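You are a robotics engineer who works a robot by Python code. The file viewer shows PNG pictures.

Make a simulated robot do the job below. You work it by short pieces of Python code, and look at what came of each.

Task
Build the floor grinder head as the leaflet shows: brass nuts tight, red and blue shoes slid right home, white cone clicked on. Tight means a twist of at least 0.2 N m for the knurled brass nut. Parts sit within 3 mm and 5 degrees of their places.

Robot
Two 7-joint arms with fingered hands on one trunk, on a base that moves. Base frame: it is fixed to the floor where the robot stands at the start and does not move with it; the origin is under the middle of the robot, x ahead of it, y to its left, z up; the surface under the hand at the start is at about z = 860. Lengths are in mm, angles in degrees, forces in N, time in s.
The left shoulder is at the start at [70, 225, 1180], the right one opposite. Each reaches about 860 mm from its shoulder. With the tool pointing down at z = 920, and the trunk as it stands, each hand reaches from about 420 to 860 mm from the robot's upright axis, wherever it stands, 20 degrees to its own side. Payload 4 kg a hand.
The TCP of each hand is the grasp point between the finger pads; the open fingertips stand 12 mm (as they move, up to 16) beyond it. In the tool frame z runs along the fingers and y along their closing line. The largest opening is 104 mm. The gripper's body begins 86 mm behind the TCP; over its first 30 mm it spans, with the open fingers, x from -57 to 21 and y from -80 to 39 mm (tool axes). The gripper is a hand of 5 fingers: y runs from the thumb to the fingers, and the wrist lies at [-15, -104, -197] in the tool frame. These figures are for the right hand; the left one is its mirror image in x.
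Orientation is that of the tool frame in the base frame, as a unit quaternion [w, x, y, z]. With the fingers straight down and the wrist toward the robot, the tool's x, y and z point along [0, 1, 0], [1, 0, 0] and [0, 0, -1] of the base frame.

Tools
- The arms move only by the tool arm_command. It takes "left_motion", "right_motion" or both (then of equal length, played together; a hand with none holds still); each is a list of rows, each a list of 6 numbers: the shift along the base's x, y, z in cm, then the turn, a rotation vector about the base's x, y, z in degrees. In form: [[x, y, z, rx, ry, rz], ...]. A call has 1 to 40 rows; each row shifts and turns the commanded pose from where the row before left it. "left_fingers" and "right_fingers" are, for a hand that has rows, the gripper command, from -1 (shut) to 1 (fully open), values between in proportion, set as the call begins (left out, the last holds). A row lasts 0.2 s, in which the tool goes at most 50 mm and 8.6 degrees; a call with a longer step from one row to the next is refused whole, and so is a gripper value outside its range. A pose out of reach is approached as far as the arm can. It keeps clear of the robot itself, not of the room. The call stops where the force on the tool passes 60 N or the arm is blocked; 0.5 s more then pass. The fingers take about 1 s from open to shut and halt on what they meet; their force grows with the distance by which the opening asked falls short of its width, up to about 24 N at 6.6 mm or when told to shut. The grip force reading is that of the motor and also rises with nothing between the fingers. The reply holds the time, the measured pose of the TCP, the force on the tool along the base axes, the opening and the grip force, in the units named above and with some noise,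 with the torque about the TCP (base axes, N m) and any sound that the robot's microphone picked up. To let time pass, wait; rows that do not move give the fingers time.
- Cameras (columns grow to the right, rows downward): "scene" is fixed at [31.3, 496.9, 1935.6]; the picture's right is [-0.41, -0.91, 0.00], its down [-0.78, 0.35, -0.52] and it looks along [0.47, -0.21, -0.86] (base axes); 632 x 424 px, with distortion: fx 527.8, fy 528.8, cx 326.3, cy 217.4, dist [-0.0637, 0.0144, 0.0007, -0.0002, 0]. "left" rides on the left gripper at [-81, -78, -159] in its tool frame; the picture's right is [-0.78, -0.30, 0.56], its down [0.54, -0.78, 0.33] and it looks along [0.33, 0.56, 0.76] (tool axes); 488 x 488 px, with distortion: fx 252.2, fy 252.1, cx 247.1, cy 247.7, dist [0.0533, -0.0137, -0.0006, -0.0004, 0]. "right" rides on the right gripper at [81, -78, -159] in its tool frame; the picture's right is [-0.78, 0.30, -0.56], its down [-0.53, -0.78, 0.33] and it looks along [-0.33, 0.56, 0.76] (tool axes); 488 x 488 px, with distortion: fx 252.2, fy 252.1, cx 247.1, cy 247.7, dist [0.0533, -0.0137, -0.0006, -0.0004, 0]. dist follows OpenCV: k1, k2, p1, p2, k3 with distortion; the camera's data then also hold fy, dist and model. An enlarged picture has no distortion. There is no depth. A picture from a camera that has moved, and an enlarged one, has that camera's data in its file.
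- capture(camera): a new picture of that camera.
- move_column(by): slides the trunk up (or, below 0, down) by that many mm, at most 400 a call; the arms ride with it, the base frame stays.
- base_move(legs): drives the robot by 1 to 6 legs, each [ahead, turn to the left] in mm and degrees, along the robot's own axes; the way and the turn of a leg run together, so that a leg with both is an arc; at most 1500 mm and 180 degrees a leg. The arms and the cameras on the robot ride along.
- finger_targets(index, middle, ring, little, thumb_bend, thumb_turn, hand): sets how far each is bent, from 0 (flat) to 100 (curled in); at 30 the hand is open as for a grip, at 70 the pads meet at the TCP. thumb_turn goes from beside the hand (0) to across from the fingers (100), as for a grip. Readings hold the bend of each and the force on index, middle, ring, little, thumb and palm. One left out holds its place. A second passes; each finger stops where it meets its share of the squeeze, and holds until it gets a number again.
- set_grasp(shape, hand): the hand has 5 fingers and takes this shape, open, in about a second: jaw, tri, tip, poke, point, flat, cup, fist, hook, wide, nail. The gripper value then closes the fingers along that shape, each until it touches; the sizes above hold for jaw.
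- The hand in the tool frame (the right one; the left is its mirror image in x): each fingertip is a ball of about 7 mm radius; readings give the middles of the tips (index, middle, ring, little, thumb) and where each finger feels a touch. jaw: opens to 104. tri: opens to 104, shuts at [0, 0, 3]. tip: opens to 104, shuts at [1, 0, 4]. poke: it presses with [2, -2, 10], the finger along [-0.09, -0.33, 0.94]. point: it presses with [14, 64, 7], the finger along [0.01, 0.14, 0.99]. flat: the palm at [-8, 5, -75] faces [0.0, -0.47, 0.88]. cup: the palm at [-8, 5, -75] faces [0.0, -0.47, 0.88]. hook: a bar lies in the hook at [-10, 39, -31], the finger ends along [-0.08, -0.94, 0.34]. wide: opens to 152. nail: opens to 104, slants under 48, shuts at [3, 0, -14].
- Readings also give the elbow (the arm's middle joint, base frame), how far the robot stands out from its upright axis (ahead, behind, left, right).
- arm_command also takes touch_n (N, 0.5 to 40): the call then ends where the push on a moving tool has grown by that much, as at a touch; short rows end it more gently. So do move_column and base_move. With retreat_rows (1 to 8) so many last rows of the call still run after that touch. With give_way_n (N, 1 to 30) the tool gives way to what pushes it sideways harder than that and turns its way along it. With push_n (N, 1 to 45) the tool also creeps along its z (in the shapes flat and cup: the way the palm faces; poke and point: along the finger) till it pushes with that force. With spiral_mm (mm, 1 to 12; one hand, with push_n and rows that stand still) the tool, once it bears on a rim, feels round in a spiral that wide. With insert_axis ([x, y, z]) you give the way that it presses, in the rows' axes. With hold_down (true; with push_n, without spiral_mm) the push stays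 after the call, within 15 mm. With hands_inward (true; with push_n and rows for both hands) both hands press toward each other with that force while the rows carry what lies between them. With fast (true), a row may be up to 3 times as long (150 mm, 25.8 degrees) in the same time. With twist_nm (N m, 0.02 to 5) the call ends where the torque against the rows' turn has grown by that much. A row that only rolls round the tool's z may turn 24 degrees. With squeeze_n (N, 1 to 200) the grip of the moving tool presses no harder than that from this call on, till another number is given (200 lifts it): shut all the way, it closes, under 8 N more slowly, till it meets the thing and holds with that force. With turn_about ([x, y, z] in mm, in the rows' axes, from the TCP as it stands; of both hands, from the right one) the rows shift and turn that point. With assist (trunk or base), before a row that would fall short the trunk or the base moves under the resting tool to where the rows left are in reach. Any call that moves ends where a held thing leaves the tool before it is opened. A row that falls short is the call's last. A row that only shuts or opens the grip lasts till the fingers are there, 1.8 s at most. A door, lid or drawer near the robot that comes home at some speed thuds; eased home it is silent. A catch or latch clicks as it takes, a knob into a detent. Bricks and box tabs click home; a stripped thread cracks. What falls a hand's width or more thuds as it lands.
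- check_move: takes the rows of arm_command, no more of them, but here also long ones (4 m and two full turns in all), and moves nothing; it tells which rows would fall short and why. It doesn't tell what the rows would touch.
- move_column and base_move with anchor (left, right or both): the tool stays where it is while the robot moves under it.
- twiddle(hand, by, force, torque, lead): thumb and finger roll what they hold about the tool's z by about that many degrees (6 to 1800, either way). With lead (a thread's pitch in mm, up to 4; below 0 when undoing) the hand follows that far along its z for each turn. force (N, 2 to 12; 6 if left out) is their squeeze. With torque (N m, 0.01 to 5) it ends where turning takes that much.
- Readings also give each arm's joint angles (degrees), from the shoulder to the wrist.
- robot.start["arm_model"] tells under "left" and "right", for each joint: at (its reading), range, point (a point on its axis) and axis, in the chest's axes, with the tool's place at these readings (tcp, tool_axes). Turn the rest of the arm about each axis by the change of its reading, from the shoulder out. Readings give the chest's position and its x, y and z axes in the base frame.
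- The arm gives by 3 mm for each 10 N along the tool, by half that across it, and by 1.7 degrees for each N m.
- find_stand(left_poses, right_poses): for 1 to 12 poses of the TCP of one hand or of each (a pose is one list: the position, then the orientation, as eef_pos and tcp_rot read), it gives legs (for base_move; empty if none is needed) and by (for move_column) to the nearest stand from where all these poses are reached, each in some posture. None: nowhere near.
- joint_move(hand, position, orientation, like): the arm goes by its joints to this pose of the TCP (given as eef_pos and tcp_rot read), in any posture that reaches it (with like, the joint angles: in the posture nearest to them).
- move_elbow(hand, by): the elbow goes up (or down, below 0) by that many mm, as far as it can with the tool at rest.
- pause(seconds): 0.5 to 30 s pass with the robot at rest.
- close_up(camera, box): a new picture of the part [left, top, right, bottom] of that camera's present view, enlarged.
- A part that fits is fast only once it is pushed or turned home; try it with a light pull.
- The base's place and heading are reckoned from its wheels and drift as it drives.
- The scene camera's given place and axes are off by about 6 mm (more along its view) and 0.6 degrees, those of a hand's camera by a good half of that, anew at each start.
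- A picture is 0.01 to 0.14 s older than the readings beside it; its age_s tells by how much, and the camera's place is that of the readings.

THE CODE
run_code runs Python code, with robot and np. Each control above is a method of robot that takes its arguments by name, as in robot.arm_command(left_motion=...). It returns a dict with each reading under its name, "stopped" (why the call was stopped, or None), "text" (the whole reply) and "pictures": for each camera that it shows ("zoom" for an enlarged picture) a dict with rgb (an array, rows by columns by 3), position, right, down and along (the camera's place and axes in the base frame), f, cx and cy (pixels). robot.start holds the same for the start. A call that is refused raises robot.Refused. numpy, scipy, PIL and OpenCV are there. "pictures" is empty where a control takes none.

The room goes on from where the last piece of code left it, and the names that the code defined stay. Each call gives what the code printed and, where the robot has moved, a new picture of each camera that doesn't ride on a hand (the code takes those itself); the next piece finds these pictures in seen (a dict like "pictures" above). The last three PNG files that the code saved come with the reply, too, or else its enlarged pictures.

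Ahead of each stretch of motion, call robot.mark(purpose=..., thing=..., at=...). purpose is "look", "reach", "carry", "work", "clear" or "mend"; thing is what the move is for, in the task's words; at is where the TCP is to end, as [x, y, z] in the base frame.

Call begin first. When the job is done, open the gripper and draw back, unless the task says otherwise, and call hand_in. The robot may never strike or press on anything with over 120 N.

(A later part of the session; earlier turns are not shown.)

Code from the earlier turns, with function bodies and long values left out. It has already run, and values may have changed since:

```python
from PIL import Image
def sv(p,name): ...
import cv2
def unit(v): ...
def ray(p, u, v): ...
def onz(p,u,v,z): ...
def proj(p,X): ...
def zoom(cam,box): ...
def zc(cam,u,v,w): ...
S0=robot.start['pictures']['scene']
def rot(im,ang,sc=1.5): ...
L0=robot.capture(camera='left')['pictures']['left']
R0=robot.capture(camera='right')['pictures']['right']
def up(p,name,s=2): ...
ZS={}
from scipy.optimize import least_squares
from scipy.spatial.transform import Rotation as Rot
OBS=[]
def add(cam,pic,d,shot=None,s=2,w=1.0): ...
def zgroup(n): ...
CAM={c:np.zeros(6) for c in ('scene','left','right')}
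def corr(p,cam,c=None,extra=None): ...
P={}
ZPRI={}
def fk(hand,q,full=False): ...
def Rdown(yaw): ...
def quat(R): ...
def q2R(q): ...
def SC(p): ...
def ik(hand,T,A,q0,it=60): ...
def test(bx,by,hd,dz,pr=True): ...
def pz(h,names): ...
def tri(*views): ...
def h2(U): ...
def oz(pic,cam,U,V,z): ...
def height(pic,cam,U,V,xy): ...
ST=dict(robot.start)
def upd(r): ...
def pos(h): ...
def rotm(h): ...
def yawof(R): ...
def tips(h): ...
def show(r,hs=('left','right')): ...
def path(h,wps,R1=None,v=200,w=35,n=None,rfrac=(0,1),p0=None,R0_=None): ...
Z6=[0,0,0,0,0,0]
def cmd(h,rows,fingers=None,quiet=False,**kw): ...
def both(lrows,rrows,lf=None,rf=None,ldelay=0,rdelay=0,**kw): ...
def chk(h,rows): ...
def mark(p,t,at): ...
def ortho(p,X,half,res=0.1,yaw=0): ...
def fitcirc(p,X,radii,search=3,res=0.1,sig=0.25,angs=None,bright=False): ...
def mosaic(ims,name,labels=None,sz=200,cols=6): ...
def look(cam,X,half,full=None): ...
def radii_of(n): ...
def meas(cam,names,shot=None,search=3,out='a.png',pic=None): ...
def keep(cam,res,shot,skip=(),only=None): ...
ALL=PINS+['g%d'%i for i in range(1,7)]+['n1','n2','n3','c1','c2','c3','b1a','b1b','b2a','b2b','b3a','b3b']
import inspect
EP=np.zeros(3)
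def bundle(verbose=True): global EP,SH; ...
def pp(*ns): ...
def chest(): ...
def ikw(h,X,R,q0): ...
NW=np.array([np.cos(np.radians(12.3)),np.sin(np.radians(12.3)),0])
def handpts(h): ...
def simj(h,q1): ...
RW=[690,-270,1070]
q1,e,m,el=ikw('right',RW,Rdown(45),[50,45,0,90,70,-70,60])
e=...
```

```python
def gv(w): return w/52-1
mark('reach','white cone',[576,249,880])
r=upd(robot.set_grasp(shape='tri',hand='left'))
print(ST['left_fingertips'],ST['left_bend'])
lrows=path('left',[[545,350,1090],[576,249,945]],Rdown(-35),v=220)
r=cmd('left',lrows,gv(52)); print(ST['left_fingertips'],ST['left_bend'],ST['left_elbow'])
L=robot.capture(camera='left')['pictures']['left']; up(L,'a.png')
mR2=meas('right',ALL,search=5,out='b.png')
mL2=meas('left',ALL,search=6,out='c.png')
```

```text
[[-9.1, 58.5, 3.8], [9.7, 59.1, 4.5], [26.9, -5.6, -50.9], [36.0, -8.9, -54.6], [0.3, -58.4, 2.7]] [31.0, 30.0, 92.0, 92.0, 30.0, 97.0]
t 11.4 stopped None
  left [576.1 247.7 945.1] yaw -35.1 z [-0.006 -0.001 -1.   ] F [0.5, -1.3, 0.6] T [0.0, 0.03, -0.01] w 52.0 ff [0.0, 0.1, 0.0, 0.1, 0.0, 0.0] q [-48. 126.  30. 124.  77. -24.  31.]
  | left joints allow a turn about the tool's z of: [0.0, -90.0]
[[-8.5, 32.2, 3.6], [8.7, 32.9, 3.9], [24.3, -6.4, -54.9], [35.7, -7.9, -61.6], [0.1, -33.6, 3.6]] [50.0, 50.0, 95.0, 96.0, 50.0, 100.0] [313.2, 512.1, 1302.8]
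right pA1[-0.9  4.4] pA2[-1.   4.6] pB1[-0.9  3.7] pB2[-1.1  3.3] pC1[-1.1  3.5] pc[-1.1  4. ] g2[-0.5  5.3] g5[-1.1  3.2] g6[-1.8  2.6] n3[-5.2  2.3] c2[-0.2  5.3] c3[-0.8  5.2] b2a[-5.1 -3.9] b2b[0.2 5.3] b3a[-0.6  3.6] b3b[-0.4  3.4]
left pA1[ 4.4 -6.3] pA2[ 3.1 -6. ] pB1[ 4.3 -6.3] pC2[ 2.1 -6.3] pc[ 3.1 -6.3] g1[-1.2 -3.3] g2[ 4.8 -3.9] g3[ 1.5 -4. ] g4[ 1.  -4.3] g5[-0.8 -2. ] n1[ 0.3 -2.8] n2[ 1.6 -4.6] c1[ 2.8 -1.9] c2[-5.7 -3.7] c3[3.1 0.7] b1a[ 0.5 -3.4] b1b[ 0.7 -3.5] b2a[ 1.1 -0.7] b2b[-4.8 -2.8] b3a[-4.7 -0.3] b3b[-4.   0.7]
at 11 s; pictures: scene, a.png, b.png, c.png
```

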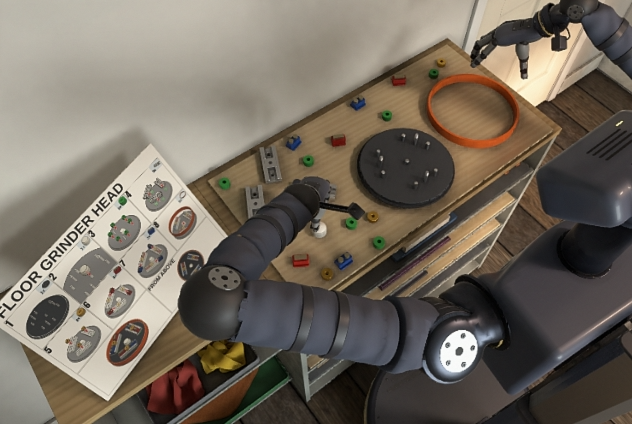

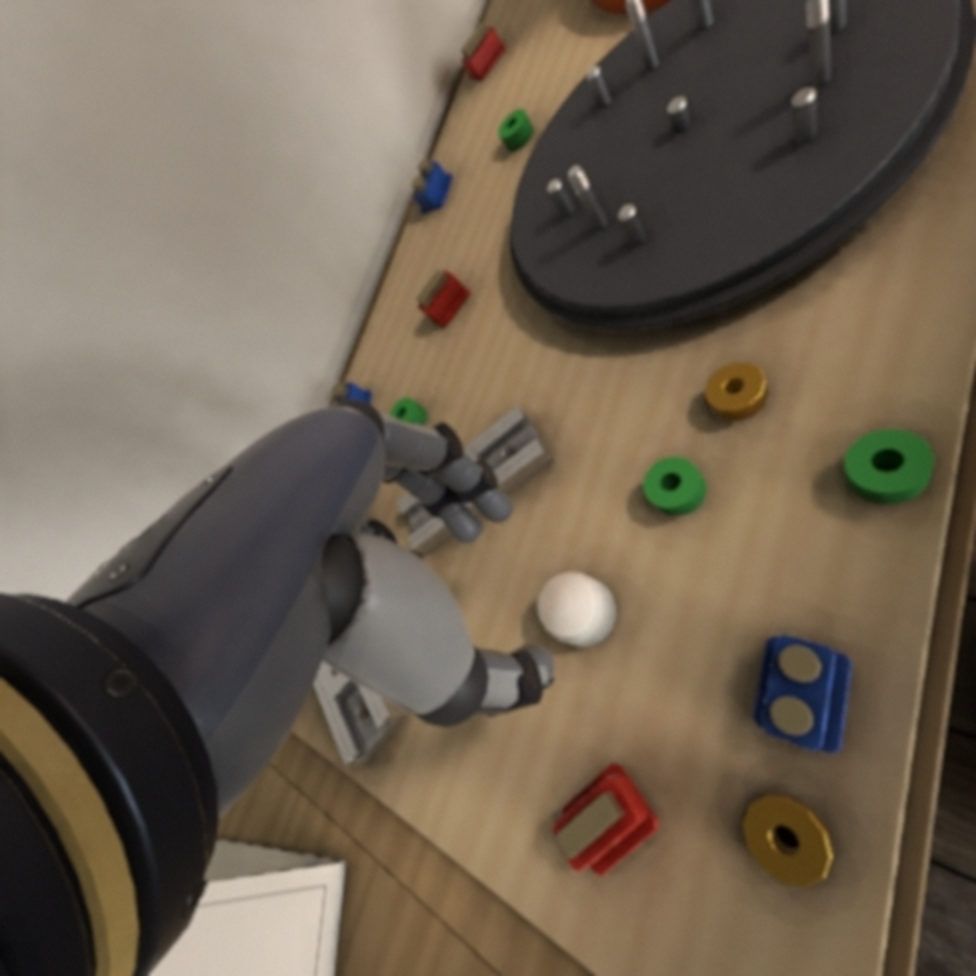

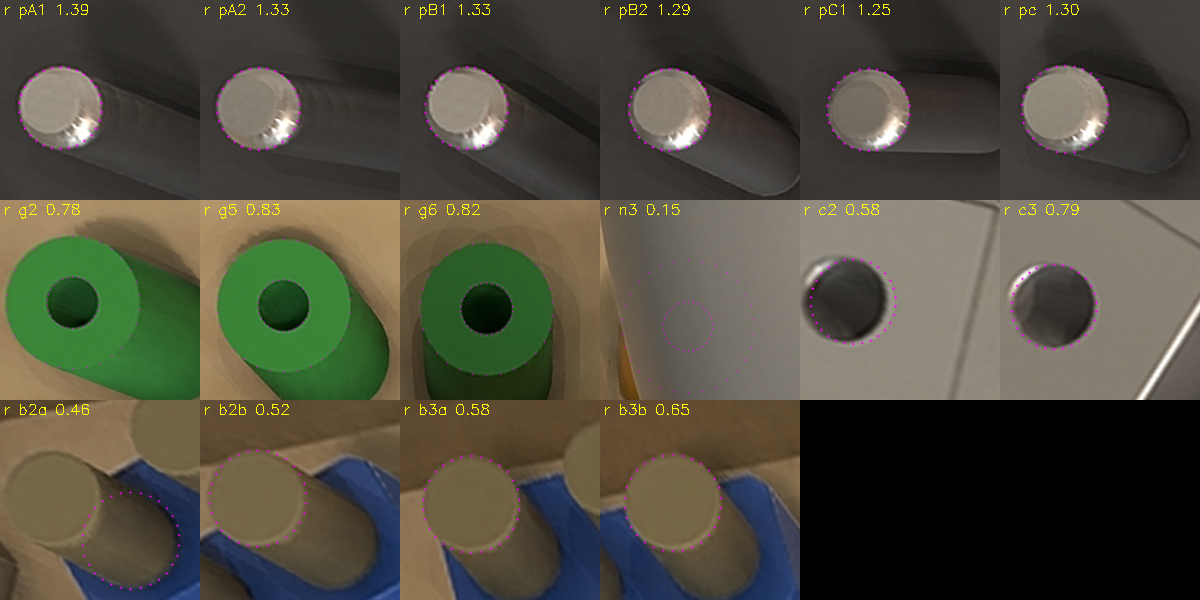

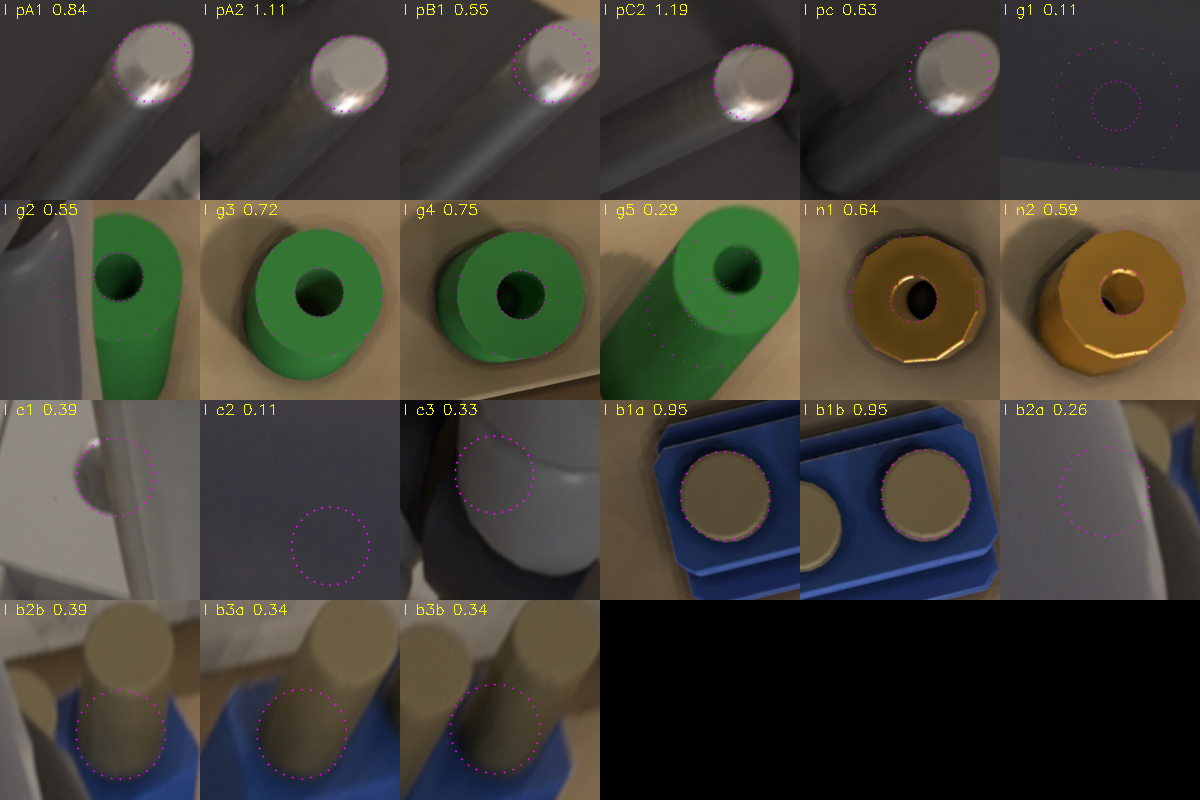

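```python
keep('right',mR2,'right2',only=['pA1','pA2','pB1','pB2','pC1','pc','g2','g5','g6','b3a','b3b'])
keep('left',mL2,'left2',only=['pA2','g3','g4','n1','n2','b1a','b1b'])
bundle(); pp('cone','pc','g3')
mL2=meas('left',['pA1','pB1','pC2','pc','g5','b3a','b3b','b2b','cone'],search=3,out='c.png')
def overlay(cam,X,half,name,circles=(),balls=(),lines=(),s=2):
    z=look(cam,X,half)
    if z is None: print('not in view',cam); return None
    q=corr(z,cam); im=cv2.resize(z['rgb'],None,fx=s,fy=s,interpolation=cv2.INTER_CUBIC)
    def dots(W,col):
        for u,v in proj(q,W): cv2.circle(im,(int(round((u+.5)*s-.5)),int(round((v+.5)*s-.5))),1,col,-1)
    th=np.linspace(0,2*np.pi,49)[:-1]
    for c,r in circles: dots(np.array(c)+r*np.stack([np.cos(th),np.sin(th),0*th],1),(255,0,255))
    for c,r in balls:
        d=unit(c-q['position']); a=unit(np.cross(d,[0,0,1])); b=np.cross(d,a); dots(c+r*(np.outer(np.cos(th),a)+np.outer(np.sin(th),b)),(0,255,255))
    for a,b in lines: dots(np.linspace(a,b,max(2,int(np.linalg.norm(np.array(a)-b)/1.2))),(255,255,0))
    if name: Image.fromarray(im).save(name)
    z['ov']=im
    return z
T=tips('left')[[0,1,4]]
zl=overlay('left',pos('left')-[0,0,20],55,'a.png',circles=[(P['cone'],6)],balls=[(t,7) for t in T])
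zs=overlay('scene',pos('left')-[0,0,20],55,'b.png',circles=[(P['cone'],6)],balls=[(t,7) for t in T])
```

```text
rms 0.25 EP [ 0.18 -0.61  0.14]
scene [ 9.05  2.57 -4.42 -0.25  0.56  0.43] [1.93 2.09 3.06 0.08 0.08 0.09]
left [ 0.04  0.77 -9.49 -0.21  0.29 -0.18] [1.46 1.24 2.15 0.11 0.12 0.1 ]
right [-1.26  0.24  2.35 -0.19  0.17 -0.24] [1.46 1.05 2.21 0.08 0.09 0.1 ]
{'c': (np.float64(887.6), np.float64(2.6)), 'cone': (np.float64(898.1), np.float64(8.2)), 'g': (np.float64(885.9), np.float64(2.6)), 'n': (np.float64(884.2), np.float64(2.5)), 'p': (np.float64(917.8), np.float64(2.5)), 'pc': (np.float64(910.5), np.float64(2.5)), 's': (np.float64(936.3), np.float64(2.6)), 'shoe': (np.float64(896.7), np.float64(2.6))}
max shot [0.13 0.16 0.83 0.05 0.18 0.03]
cone [572.9 246.6 898.1]; pc [643.5 -20.9 910.5]; g3 [557.5 171.9 885.9]; 
left pA1[ 1. -1.] pB1[ 1.1 -1.3] pC2[ 0.4 -0.7] pc[ 0.8 -1.1] g5[ 1.7 -1.5] b3a[ 2.7 -1.7] b3b[ 3.1 -1.8] b2b[ 1.8 -0.6] cone[ 0.4 -0.3]
at 11 s; pictures: c.png, a.png, b.png
```

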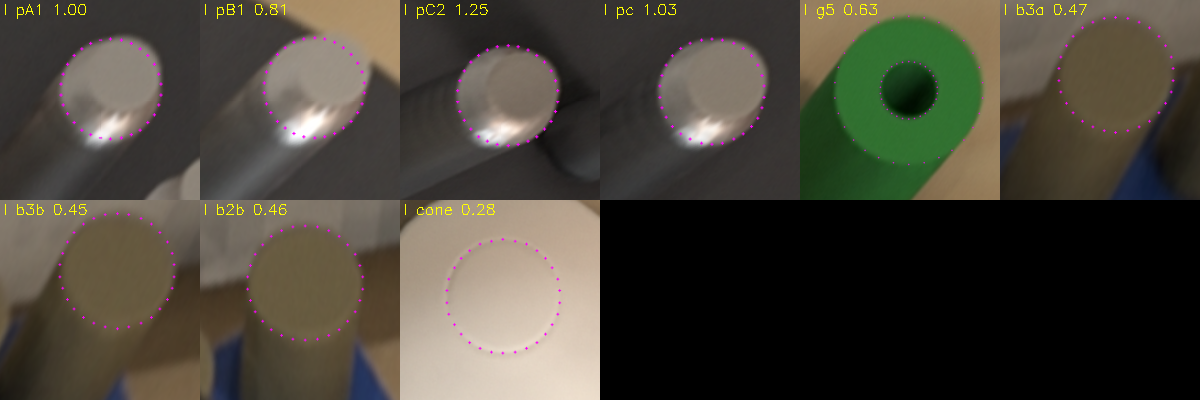

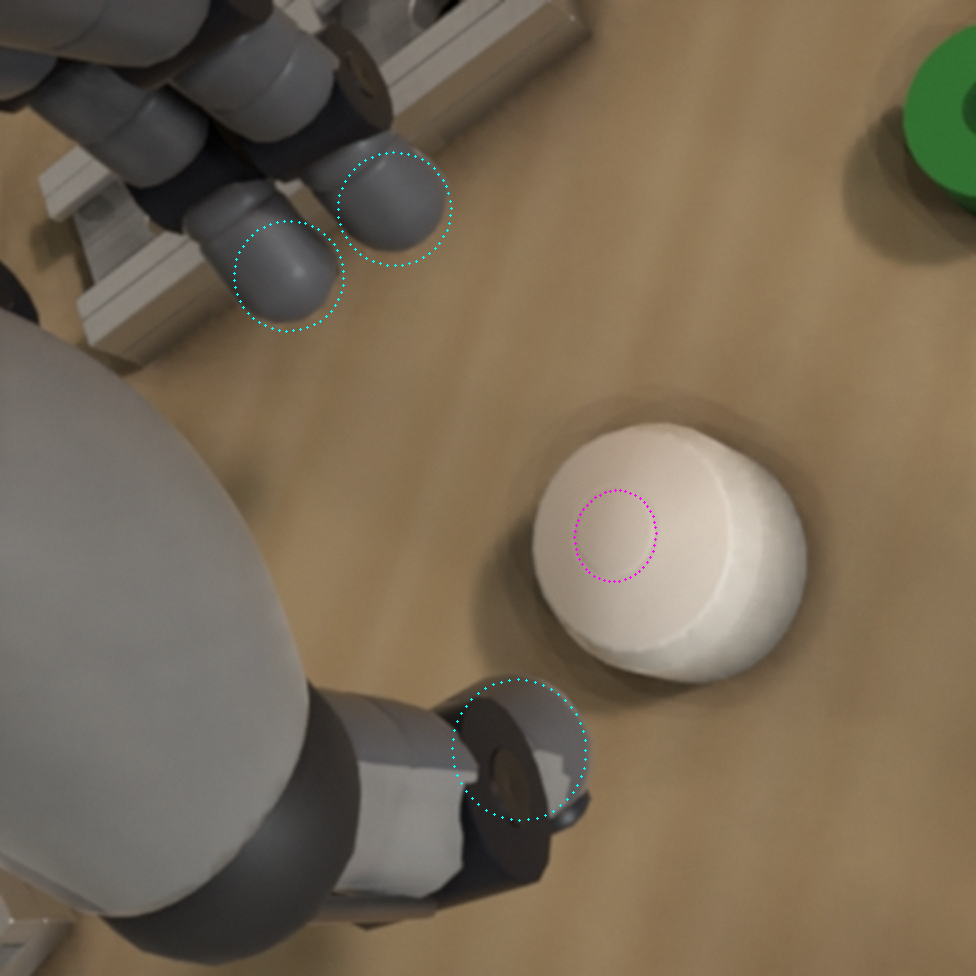

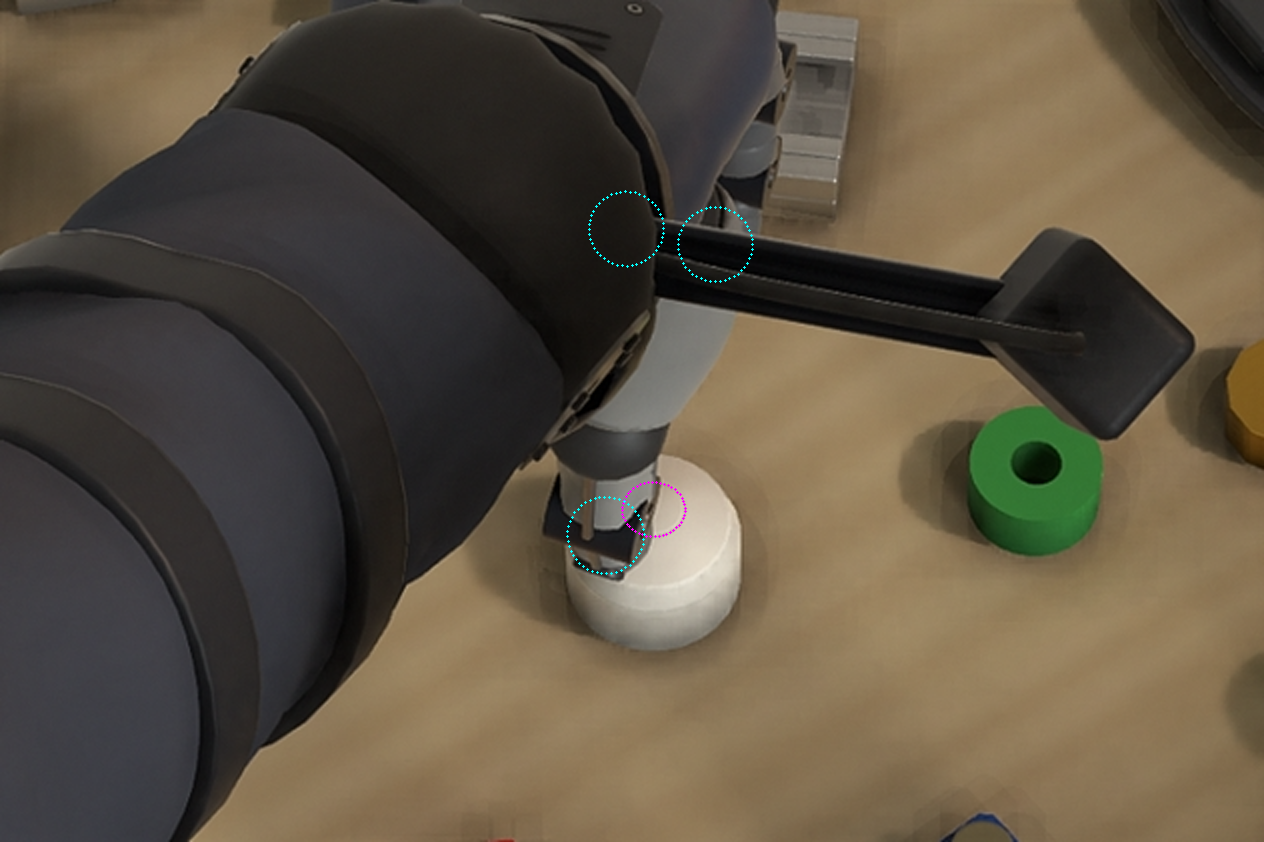

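```python
KN={}
_b=inspect.getsource(bundle) if False else None
def bundle(verbose=True):
    global SH,EP
    names=sorted({o[2] for o in OBS}); groups=sorted({zgroup(n) for n in names}); shots=sorted({o[5] for o in OBS if o[0]!='scene'})
    cams=['scene','left','right']; xy=[];zz={}
    for n in names:
        if n in P: X=P[n]
        elif n in KN: X=KN[n][0]
        else:
            o=[o for o in OBS if o[2]==n][0]; X=onz(corr(o[1],o[0]),o[3],o[4],900)
        xy+=list(X[:2]); zz[zgroup(n)]=X[2]
    x0=np.concatenate([CAM[c] for c in cams]+[SH.get(s,np.zeros(6)) for s in shots]+[xy,[zz[g] for g in groups],EP])
    o1=18+6*len(shots); o2=o1+2*len(names)
    ci=np.array([cams.index(o[0]) for o in OBS]); si=np.array([len(shots) if o[0]=='scene' else shots.index(o[5]) for o in OBS])
    ni=np.array([names.index(o[2]) for o in OBS]); gi=np.array([groups.index(zgroup(n)) for n in names])
    old=np.array([o[5] in('left0','right0') for o in OBS])
    kn=[n for n in KN if n in names]; ki=[names.index(n) for n in kn]; kx=np.array([KN[n][0] for n in kn]).reshape(-1,3); ks=np.array([KN[n][1] for n in kn]).reshape(-1,1)
    def orth(p):
        U,_,Vt=np.linalg.svd(np.array([p['right'],p['down'],p['along']],float).T); return U@Vt
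    A=np.array([orth(o[1]) for o in OBS]); O=np.array([o[1]['position'] for o in OBS],float)
    F=np.array([o[1]['f'] for o in OBS]); C=np.array([[o[1]['cx'],o[1]['cy']] for o in OBS]); UV=np.array([[o[3],o[4]] for o in OBS]); Wt=np.array([o[6] for o in OBS])
    def res(x):
        Q0=np.column_stack([x[o1:o2].reshape(-1,2),x[o2:-3][gi]]); Q=Q0[ni]
        c=x[:18].reshape(3,6); sh=np.vstack([x[18:o1].reshape(-1,6),np.zeros(6)])
        Ro=Rot.from_euler('z',x[-1],degrees=True).as_matrix()
        Q=np.where(old[:,None],Q@Ro.T+[x[-3],x[-2],0],Q)
        o=O+np.einsum('nij,nj->ni',A,c[ci,:3])+sh[si,:3]
        B=Rot.from_rotvec(sh[:,3:],degrees=True).as_matrix()[si]@A@Rot.from_rotvec(c[:,3:],degrees=True).as_matrix()[ci]
        v=np.einsum('nji,nj->ni',B,Q-o); uv=v[:,:2]/v[:,2:]*F[:,None]+C
        return np.concatenate([((uv-UV)*Wt[:,None]/.6).ravel(),x[0:6]/np.array([5,5,8,.45,.45,.45]),x[6:18]/np.tile([2.5,2.5,4.5,.25,.25,.25],2),x[18:o1]/np.tile([.5,.5,.5,.1,.1,.1],len(shots)),x[-3:]/[2,2,.3],
            ((Q0[ki]-kx)/ks).ravel(),np.array([(x[o2+groups.index(g)]-v[0])/v[1] for g,v in ZPRI.items() if g in groups])])
    s=least_squares(res,x0,loss='soft_l1',f_scale=2); x=s.x
    for i,c in enumerate(cams): CAM[c]=x[6*i:6*i+6]
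    P.update({n:np.array([x[o1+2*i],x[o1+2*i+1],x[o2+gi[i]]]) for i,n in enumerate(names)}); SH={k:x[18+6*i:24+6*i] for i,k in enumerate(shots)}; EP=x[-3:]
    r=res(x)[:2*len(OBS)].reshape(-1,2)*0.6; sd=np.sqrt(np.diag(np.linalg.pinv(s.jac.T@s.jac)))
    if verbose:
        print('rms %.2f'%np.sqrt((r**2).mean()),'EP',EP.round(2))
        for o,e in zip(OBS,r):
            if np.hypot(*e)>1.8: print('  big',o[5],o[2],e.round(1))
        for i,c in enumerate(cams): print(c,CAM[c].round(2),sd[6*i:6*i+6].round(2))
        print(' '.join('%s %.1f(%.1f)'%(g,x[o2+i],sd[o2+i]) for i,g in enumerate(groups) if not g.startswith('k_')))
        print('known',[(n,(P[n]-KN[n][0]).round(1).tolist()) for n in kn[-6:]])
        print('last shots',{k:SH[k].round(2).tolist() for k in shots if k==OBS[-1][5]},'max',np.abs(x[18:o1].reshape(-1,6)).max(0).round(2))
for n,t in zip(['k_l2i','k_l2m','k_l2t'],T): KN[n]=(t,0.7)
add('left',zl,dict(k_l2i=(392,198),k_l2m=(285,270),k_l2t=(521,745)),'left2',w=0.3)
keep('left',mL2,'left2',only=['g5','cone'])
bundle(); pp('cone','pc','g3','pA1','pA2'); print(np.linalg.norm(P['pA1']-P['pA2']),np.linalg.norm(P['pB1']-P['pB2']),np.linalg.norm(P['pC1']-P['pC2']))
c=P['cone']
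for nm,V in [('shoulder',469),('cyl top',493),('bottom',533)]:
    for rr in (15.2,17):
        d=unit((SC(S0)['position']-c)*[1,1,0]); print(nm,rr,round(height(ZS['cone'],'scene',636,V,c+d*rr),1))
```

```text
rms 0.24 EP [ 0.27 -0.75  0.14]
scene [ 8.6   2.98 -3.96 -0.25  0.56  0.45] [1.9  1.68 2.46 0.08 0.09 0.1 ]
left [-0.05  0.98 -8.71 -0.22  0.31 -0.16] [0.79 0.7  1.62 0.1  0.11 0.11]
right [-1.81  0.24  2.92 -0.2   0.18 -0.22] [0.99 0.74 1.65 0.09 0.09 0.1 ]
c 886.8(1.5) cone 897.0(1.7) g 885.1(1.5) n 883.4(1.5) p 916.9(1.5) pc 909.6(1.5) s 935.5(1.6) shoe 895.9(1.5)
known [('k_l2i', [0.1, -0.3, 0.1]), ('k_l2m', [0.1, 0.1, 0.1]), ('k_l2t', [-0.2, -0.0, -0.1])]
last shots {'left2': [-0.09, 0.28, -0.25, 0.04, 0.07, -0.01]} max [0.15 0.28 0.85 0.06 0.19 0.04]
cone [573.4 246.9 897. ]; pc [643.6 -20.6 909.6]; g3 [557.7 172.3 885.1]; pA1 [694.3  32.6 916.9]; pA2 [633.3  52.1 916.9]; 
64.08207015714567 64.08762111334603 64.12184291393487
shoulder 15.2 893.4
shoulder 17 896.6
cyl top 15.2 884.0
cyl top 17 887.3
bottom 15.2 868.0
bottom 17 871.3
at 11 s; pictures: none, as the robot has not moved
```

```python
LOG=[]
def campose(h):
    p=robot.capture(camera=h)['pictures'][h]
    U,_,Vt=np.linalg.svd(np.array([p['right'],p['down'],p['along']],float).T)
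    return np.array(p['position'],float),U@Vt,p
def logcam(h):
    o,A,p=campose(h); R=rotm(h); LOG.append((h,R.T@(o-pos(h)),R.T@A,ST['t'])); return LOG[-1]
for h,p in (('left',L0),('right',R0)):
    R=q2R(robot.start[h+'_tcp_rot']); A=np.array([p['right'],p['down'],p['along']],float).T
    LOG.append((h,R.T@(p['position']-np.array(robot.start[h+'_eef_pos'])),R.T@A,0))
logcam('left');logcam('right')
for l in LOG: print(l[0],l[1].round(2),l[2].T.round(4).tolist())
print(pos('right'),ST['right_tcp_rot'])
```

```text
left [ -81.4  -78.6 -157.2] [[-0.7757, -0.2964, 0.557], [0.5349, -0.7772, 0.3314], [0.3347, 0.5551, 0.7614]]
right [  79.98  -79.77 -157.48] [[-0.777, 0.2946, -0.5564], [-0.5341, -0.7764, 0.3347], [-0.3333, 0.5571, 0.7605]]
left [ -81.68  -78.29 -161.09] [[-0.7737, -0.2963, 0.5599], [0.5371, -0.7756, 0.3317], [0.336, 0.5574, 0.7593]]
right [  81.3   -78.17 -158.38] [[-0.777, 0.2976, -0.5547], [-0.5352, -0.7762, 0.3334], [-0.3313, 0.5559, 0.7624]]
[ 689.8 -270.2 1069.2] [0.001, 0.382, 0.924, 0.002]
at 11 s; pictures: none, as the robot has not moved
```

```python
def _orth(M):
    U,_,Vt=np.linalg.svd(np.array(M,float)); return U@Vt
AC={'left':_orth(np.array([[-0.7759,-0.2965,0.5568],[0.5348,-0.7774,0.3312],[0.3346,0.5548,0.7617]]).T),'right':_orth(np.array([[-0.7759,0.2965,-0.5568],[-0.5348,-0.7774,0.3312],[-0.3346,0.5548,0.7617]]).T)}
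OC={'left':np.array([-81.2,-78.3,-158.6]),'right':np.array([81.2,-78.3,-158.6])}
TP={}
def sync():
    for h in ('left','right'):
        o,A,p=campose(h); R=A@AC[h].T; TP[h]=(o-R@OC[h],R,p)
def upd(r):
    ST.update({k:v for k,v in r.items() if k not in('pictures',)}); sync()
    for h in TP: LOG.append((h,np.array(ST[h+'_eef_pos'])-TP[h][0],None,ST['t']))
    return r
def pos(h): return TP[h][0].copy()
def rotm(h): return TP[h][1].copy()
def show(r,hs=('left','right')):
    if isinstance(hs,str): hs=(hs,)
    print('t',r.get('t'),'stopped',r.get('stopped'))
    for h in hs:
        R=rotm(h)
        print(' ',h,pos(h).round(1),'(read%s)'%(np.array(ST[h+'_eef_pos'])-pos(h)).round(1),'yaw %.1f'%yawof(R),'z',R[:2,2].round(3),'F',ST[h+'_force'],'T',ST[h+'_torque'],'w',ST[h+'_gripper_width'],'ff',ST[h+'_finger forces'],'q',np.round(ST[h+'_joint angles']).astype(int))
    known=('t:','left_','right_','trunk travel','robot x','stands out','chest ')
    for l in r['text'].split('\n'):
        if (not l.startswith(known) or 'touch' in l or 'mean' in l) and 'joints allow' not in l: print('  |',l)
LOG=[]; sync(); show({'text':'','t':0})
for n,t in zip(['k_l2i','k_l2m','k_l2t'],tips('left')[[0,1,4]]): KN[n]=(t,0.7)
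bundle(); pp('cone','pc','g3')
```

```text
t 0 stopped None
  left [576.5 247.3 948. ] (read[-0.4  0.4 -2.9]) yaw -35.2 z [-0.002 -0.   ] F [0.5, -1.3, 0.6] T [0.0, 0.03, -0.01] w 52.0 ff [0.0, 0.1, 0.0, 0.1, 0.0, 0.0] q [-48 126  30 124  77 -24  31]
  right [ 689.6 -269.4 1068.8] (read[ 0.2 -0.8  0.4]) yaw 45.2 z [0.002 0.006] F [0.1, 1.2, 0.5] T [0.0, -0.02, 0.0] w 103.6 ff [0.1, 0.0, 0.0, 0.1, 0.0, 0.0] q [ 70  67 -49  99  93 -77 -11]
  | 
rms 0.24 EP [ 0.11 -0.68  0.14]
scene [ 8.7   1.28 -5.1  -0.24  0.56  0.47] [1.9  1.67 2.46 0.08 0.09 0.1 ]
left [ -1.44  -0.34 -10.38  -0.21   0.32  -0.15] [0.79 0.7  1.62 0.1  0.11 0.11]
right [-0.33 -0.61  1.31 -0.2   0.19 -0.2 ] [0.98 0.74 1.65 0.09 0.09 0.1 ]
c 889.6(1.5) cone 899.7(1.7) g 887.9(1.5) n 886.1(1.5) p 919.6(1.5) pc 912.3(1.5) s 938.2(1.6) shoe 898.6(1.5)
known [('k_l2i', [0.0, -0.2, 0.0]), ('k_l2m', [-0.1, 0.2, -0.1]), ('k_l2t', [-0.3, -0.0, -0.2])]
last shots {'left2': [0.01, 0.35, -0.17, 0.06, 0.06, -0.0]} max [0.18 0.35 0.86 0.06 0.18 0.04]
cone [573.8 246.6 899.7]; pc [643.9 -20.8 912.3]; g3 [558.1 172.  887.9];
at 11 s; pictures: none, as the robot has not moved
```

```python
ZB=P['g3'][2]-14
tgt=np.array([P['cone'][0],P['cone'][1],ZB+13.7])
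mark('reach','white cone',tgt)
r=cmd('left',path('left',[tgt+[0,0,28],tgt],v=80))
T=tips('left')[[0,1,4]]
zl=overlay('left',pos('left'),50,'a.png',circles=[(P['cone'],6),(P['cone']-[0,0,26],17)],balls=[(t,6.6) for t in T])
mL3=meas('left',['pA1','pA2','pC2','pc','g3','g4','n1','n2','b1a','b1b','cone'],search=3,out='c.png')
```

```text
t 12.6 stopped None
  left [571.5 248.3 885.1] (read[ 0.5  0.2 -0.1]) yaw -35.1 z [-0.003 -0.   ] F [-0.1, -0.5, 0.0] T [-0.03, 0.01, -0.01] w 52.0 ff [0.0, 0.0, 0.1, 0.0, 0.1, 0.0] q [-59 126  32 122  56 -21  47]
left pA1[-2.9  1.5] pA2[-2.1  1.2] g3[-1.4  0.2] g4[-0.7  0.4] n1[-0.6 -0.6] n2[-1.5  1.1] b1a[-0.8 -0.5] b1b[-0.8 -0.2] cone[ 1.  -2.9]
at 13 s; pictures: scene, a.png, c.png
```

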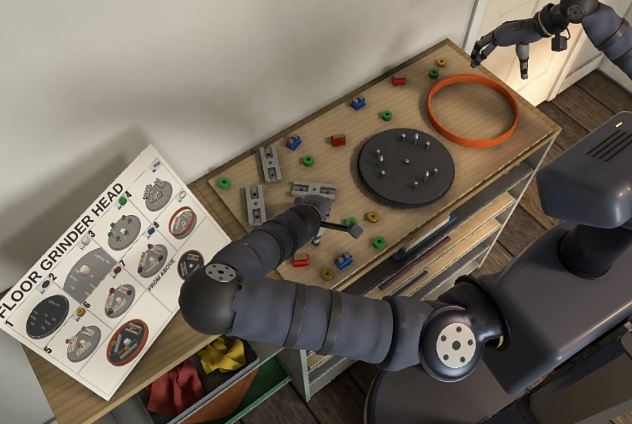

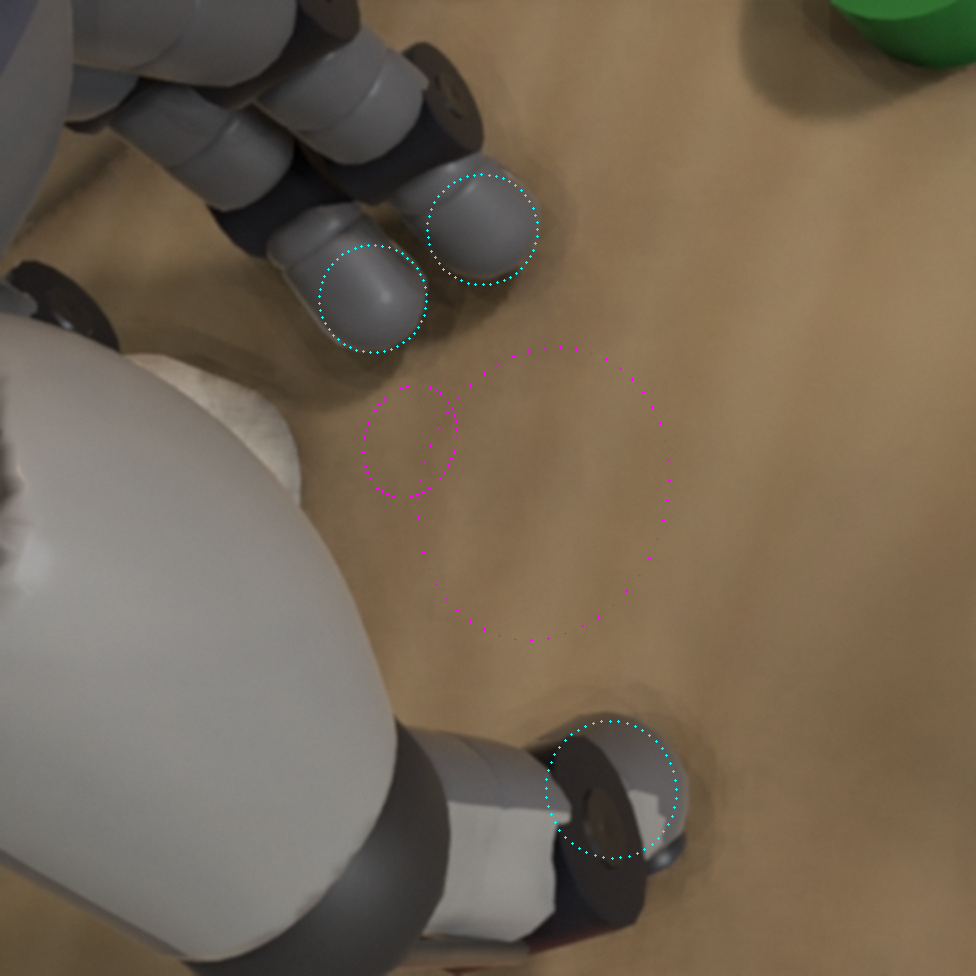

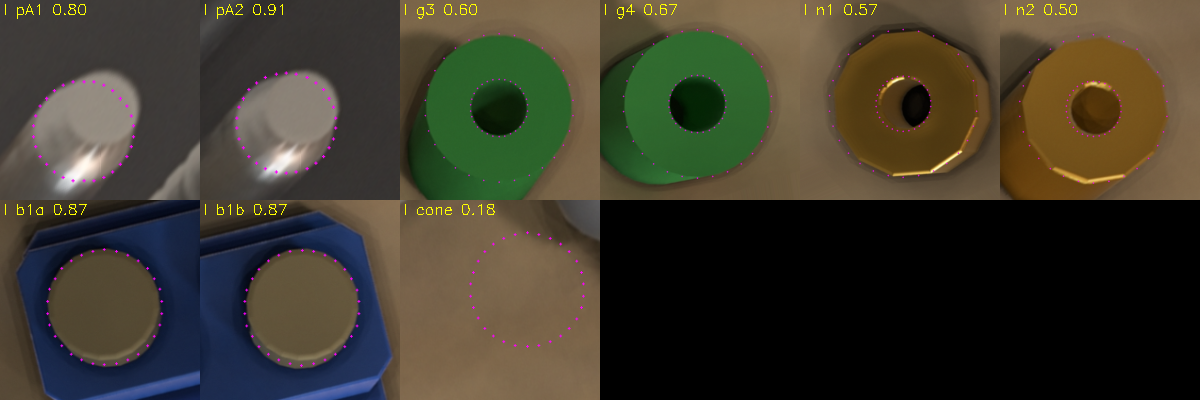

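```python
L=TP['left'][2]; up(L,'a.png')
z=zc('scene',312,222,106); up(z,'b.png'); ZS['t']=z
print(path('left',[tgt+[0,0,28],tgt],v=80,p0=np.array([576.5,247.3,948.])), r['text'])
```

```text
[[-0.1475, -0.0398, -1.2315, 0.0, 0.0, 0.0], [-0.1239, -0.0335, -1.8409, 0.0, 0.0, 0.0], [-0.0011, -0.0003, -1.8038, 0.0, 0.0, 0.0], [0.0, 0.0, -1.1665, 0.0, 0.0, 0.0]] t: 12.6
left_eef_pos: [572.0, 248.5, 885.0]
left_tcp_rot: [-0.001, 0.887, 0.461, -0.003]
left_force: [-0.1, -0.5, 0.0]
left_torque: [-0.03, 0.01, -0.01]
left_gripper_width: 52.0
left_finger_force: 0.1
left_shape: tri
left_bend: [50.0, 50.0, 95.0, 96.0, 50.0, 100.0]
left_finger forces: [0.0, 0.0, 0.1, 0.0, 0.1, 0.0]
left_fingertips: [[-8.5, 32.2, 3.6], [8.7, 32.9, 3.9], [24.3, -6.4, -54.9], [35.7, -7.9, -61.6], [0.1, -33.6, 3.6]]
left_joint angles: [-59.2, 125.8, 31.5, 122.2, 55.5, -21.3, 46.9]
left_elbow: [334.4, 510.7, 1269.9]
right_eef_pos: [690.0, -270.2, 1069.0]
right_tcp_rot: [0.0, 0.382, 0.924, 0.001]
right_force: [-0.1, -1.3, -2.0]
right_torque: [-0.03, -0.01, 0.01]
right_gripper_width: 103.6
right_finger_force: 0.1
right_shape: jaw
right_bend: [30.0, 30.0, 30.0, 30.0, 30.0, 97.0]
right_finger forces: [0.0, 0.0, 0.1, 0.0, 0.0, 0.1]
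right_fingertips: [[6.5, 57.6, 2.4], [-10.6, 59.4, 3.6], [-28.1, 60.2, 0.2], [-42.9, 56.6, -20.1], [0.0, -59.5, 2.3]]
right_joint angles: [70.4, 66.7, -48.8, 99.3, 92.7, -77.3, -10.6]
right_elbow: [377.6, -496.7, 1144.5]
left joints allow a turn about the tool's z of: [20.0, -70.0]
trunk travel left (down, up): [-675.0, 265.0]
robot x, y, heading: [122.6, 6.7, 5.0]
stands out: [621.0, 270.0, 567.0, 596.0]
chest position: [126.8, 6.1, 1178.7]
chest axes: [[0.9964, 0.0848, -0.0003], [-0.0848, 0.9964, 0.0001], [0.0003, 0.0, 1.0]]
at 13 s; pictures: a.png, b.png
```

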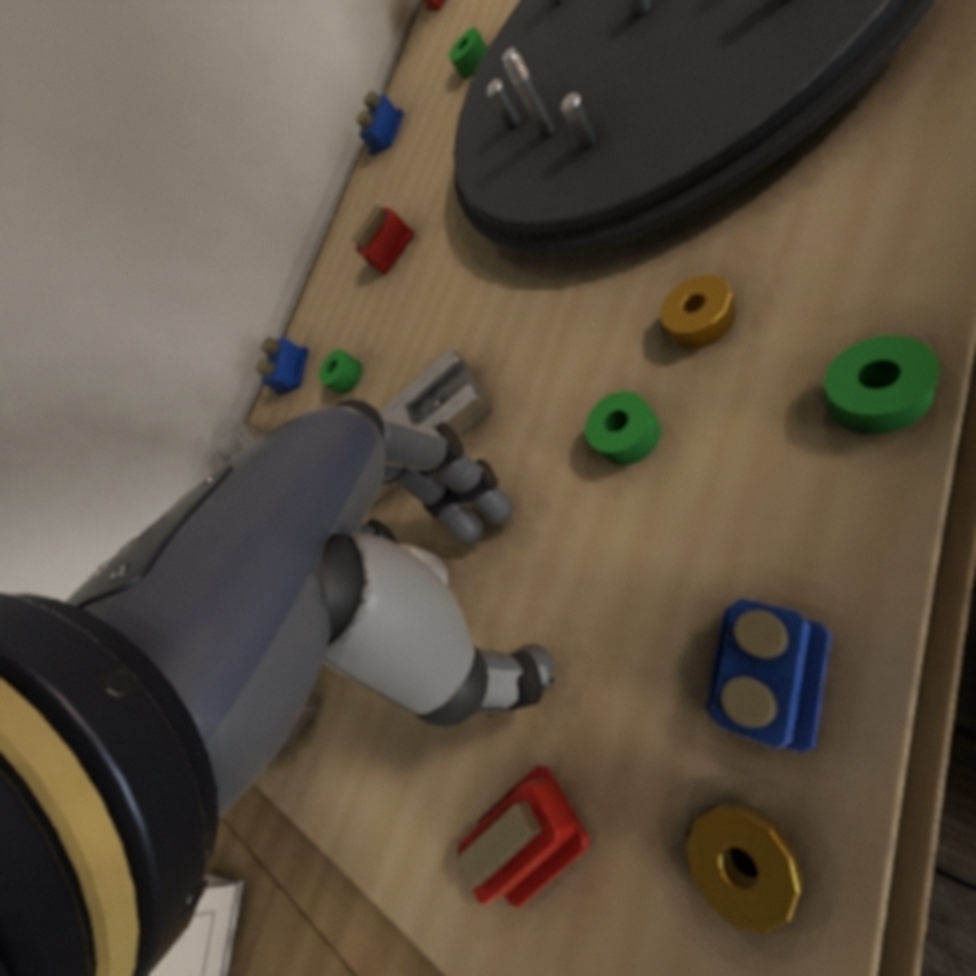

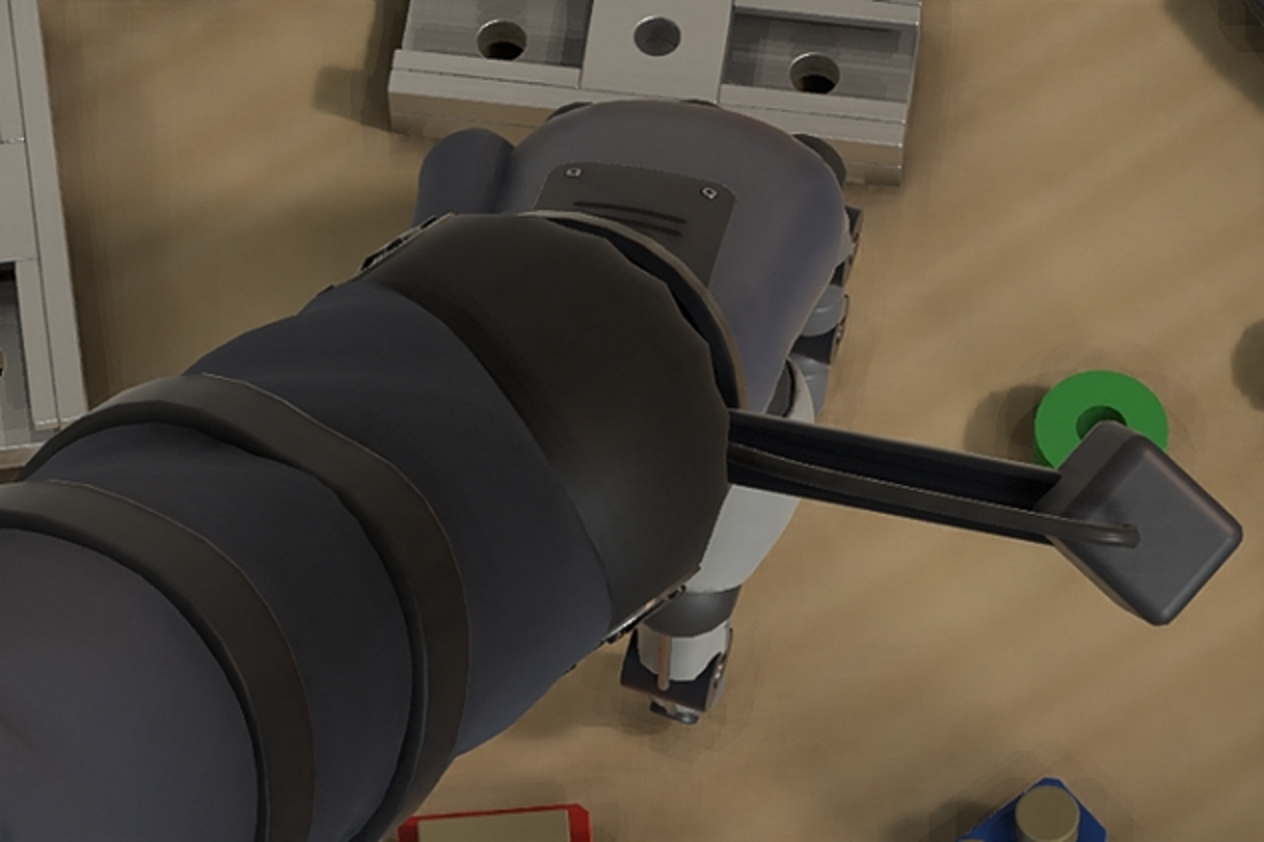

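```python
show(r)
for i in range(3):
    o,A,p=campose('left'); print(o,p['age_s'],campose('right')[0])
mR3=meas('right',['pA1','pA2','pB1','pB2','pC1','pc','g2','g5','g6'],search=3,out=None)
print({k:(mR3[k][2]-onz(corr(mR2[k][0],'right'),*mR2[k][1],P[k][2]))[:2].round(2).tolist() for k in mR3})
print(mR2['pc'][0]['position'],mR3['pc'][0]['position'],mR2['pc'][0]['along'],mR3['pc'][0]['along'])
o,Rb=chest()
for h in ('left','right'):
    T,A=fk(h,ST[h+'_joint angles']); print(h,(Rb@T+o).round(1))
mS3=meas('scene',['g2','g4','n1','n2','c1','c2','c3','b1a','b1b'],out=None)
```

```text
t 12.6 stopped None
  left [571.5 248.3 885.1] (read[ 0.5  0.2 -0.1]) yaw -35.1 z [-0.003 -0.   ] F [-0.1, -0.5, 0.0] T [-0.03, 0.01, -0.01] w 52.0 ff [0.0, 0.0, 0.1, 0.0, 0.1, 0.0] q [-59 126  32 122  56 -21  47]
  right [ 689.8 -269.4 1068.6] (read[ 0.2 -0.8  0.4]) yaw 45.2 z [0.001 0.005] F [-0.1, -1.3, -2.0] T [-0.03, -0.01, 0.01] w 103.6 ff [0.0, 0.0, 0.1, 0.0, 0.0, 0.1] q [ 70  67 -49  99  93 -77 -11]
[ 461.2  227.  1044. ] 0.114 [ 576.9 -268.6 1227.1]
[ 461.2  227.  1044. ] 0.114 [ 576.9 -268.6 1227.1]
[ 461.2  227.  1044. ] 0.114 [ 576.9 -268.6 1227.1]
right pA1[1.  0.6] pA2[1.  0.7] pB1[0.8 0.4] pB2[0.8 0.4] pC1[0.8 0.5] pc[0.9 0.6] g2[1.1 1. ] g5[0.6 0.3] g6[0.3 0.3]
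{'pA1': [0.86, 0.13], 'pA2': [0.84, 0.14], 'pB1': [0.8, 0.07], 'pB2': [0.81, 0.12], 'pC1': [0.75, 0.17], 'pc': [0.85, 0.14], 'g2': [0.81, 0.29], 'g5': [0.76, 0.1], 'g6': [0.74, 0.08]}
[ 576.5 -268.6 1227.2] [ 576.9 -268.6 1227.1] [ 0.6297  0.1619 -0.7597] [ 0.6291  0.1618 -0.7602]
left [573.3 249.  884.8]
right [ 691.3 -270.1 1070.1]
scene g2[ 0.1 -0. ] g4[-0.1 -0.1] n1[ 0.1 -0.3] n2[-0.1  0.2] c1[0.  0.1] c2[ 0.1 -0.1] c3[-0.2  0. ] b1a[-0.1  0.2] b1b[ 0.  -0.2]
at 13 s; pictures: 195_zoom.png, 196_zoom.png, 197_zoom.png
```

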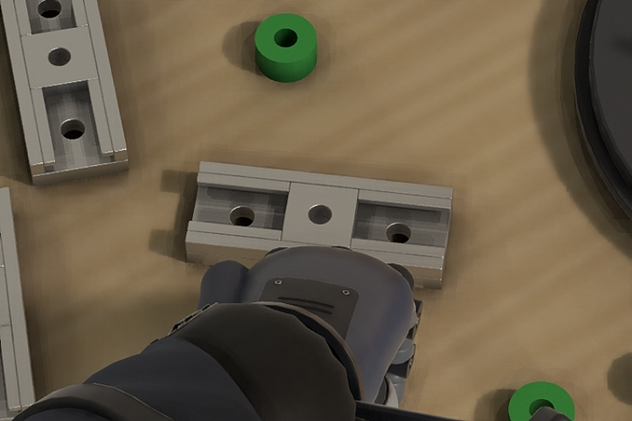

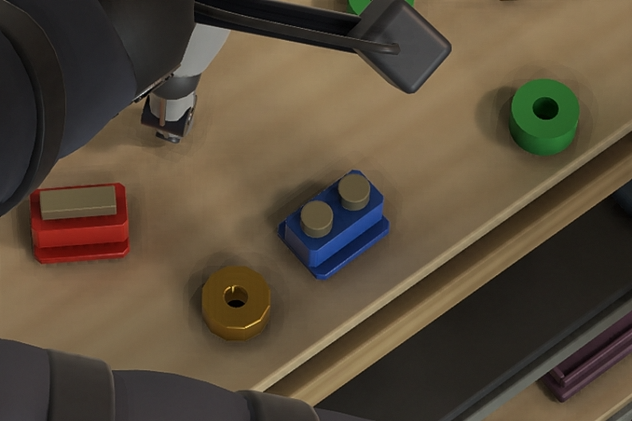

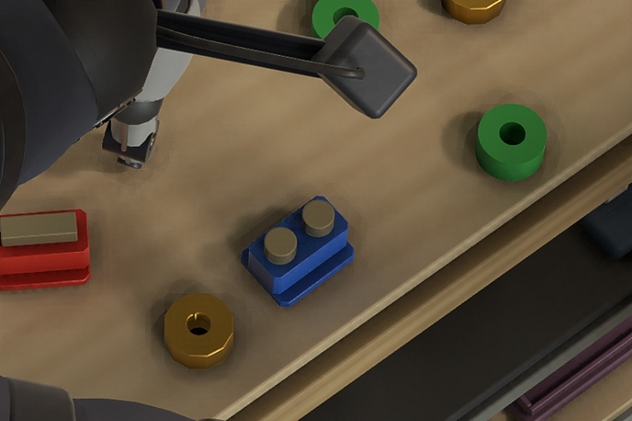

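```python
mark('mend','white cone',[580,255,985])
rows=path('left',[pos('left')+[0,0,40],pos('left')+[5,5,100]],v=80); chk('left',rows)
r=cmd('left',rows+[Z6])
L=TP['left'][2]; up(L,'a.png')
z=zc('scene',305,215,106); up(z,'b.png'); ZS['t']=z
mL4=meas('left',['pA1','pA2','pC2','pc','g3','g4','n1','n2','b1a','b1b','g5'],search=3,out='c.png')
```

```text
check left every row is in reach
left fingertips at the last pose, as now bent (base frame): [[600.0, 226.0, 981.0], [610.0, 241.0, 981.0], [587.0, 277.0, 1040.0], [592.0, 287.0, 1047.0], [550.0, 272.0, 982.0]]
t 14.6 stopped None
  left [579.3 253.1 986.2] (read[-1.8 -0.4 -0.8]) yaw -35.0 z [-0.002  0.001] F [0.8, 0.6, 0.5] T [-0.04, 0.03, 0.01] w 52.0 ff [0.0, 0.0, 0.0, 0.1, 0.0, 0.1] q [-35 131  21 124  94 -20  21]
left pA1[1.1 1.8] pA2[1.2 1.7] pC2[1.5 1.8] pc[1.5 1.8] g3[1.4 1.2] g4[1.6 1.1] n1[1.3 1.1] n2[1.4 1.6] b1a[1.5 0.9] b1b[1.6 1. ] g5[0.5 2.5]
at 15 s; pictures: scene, a.png, b.png, c.png
```

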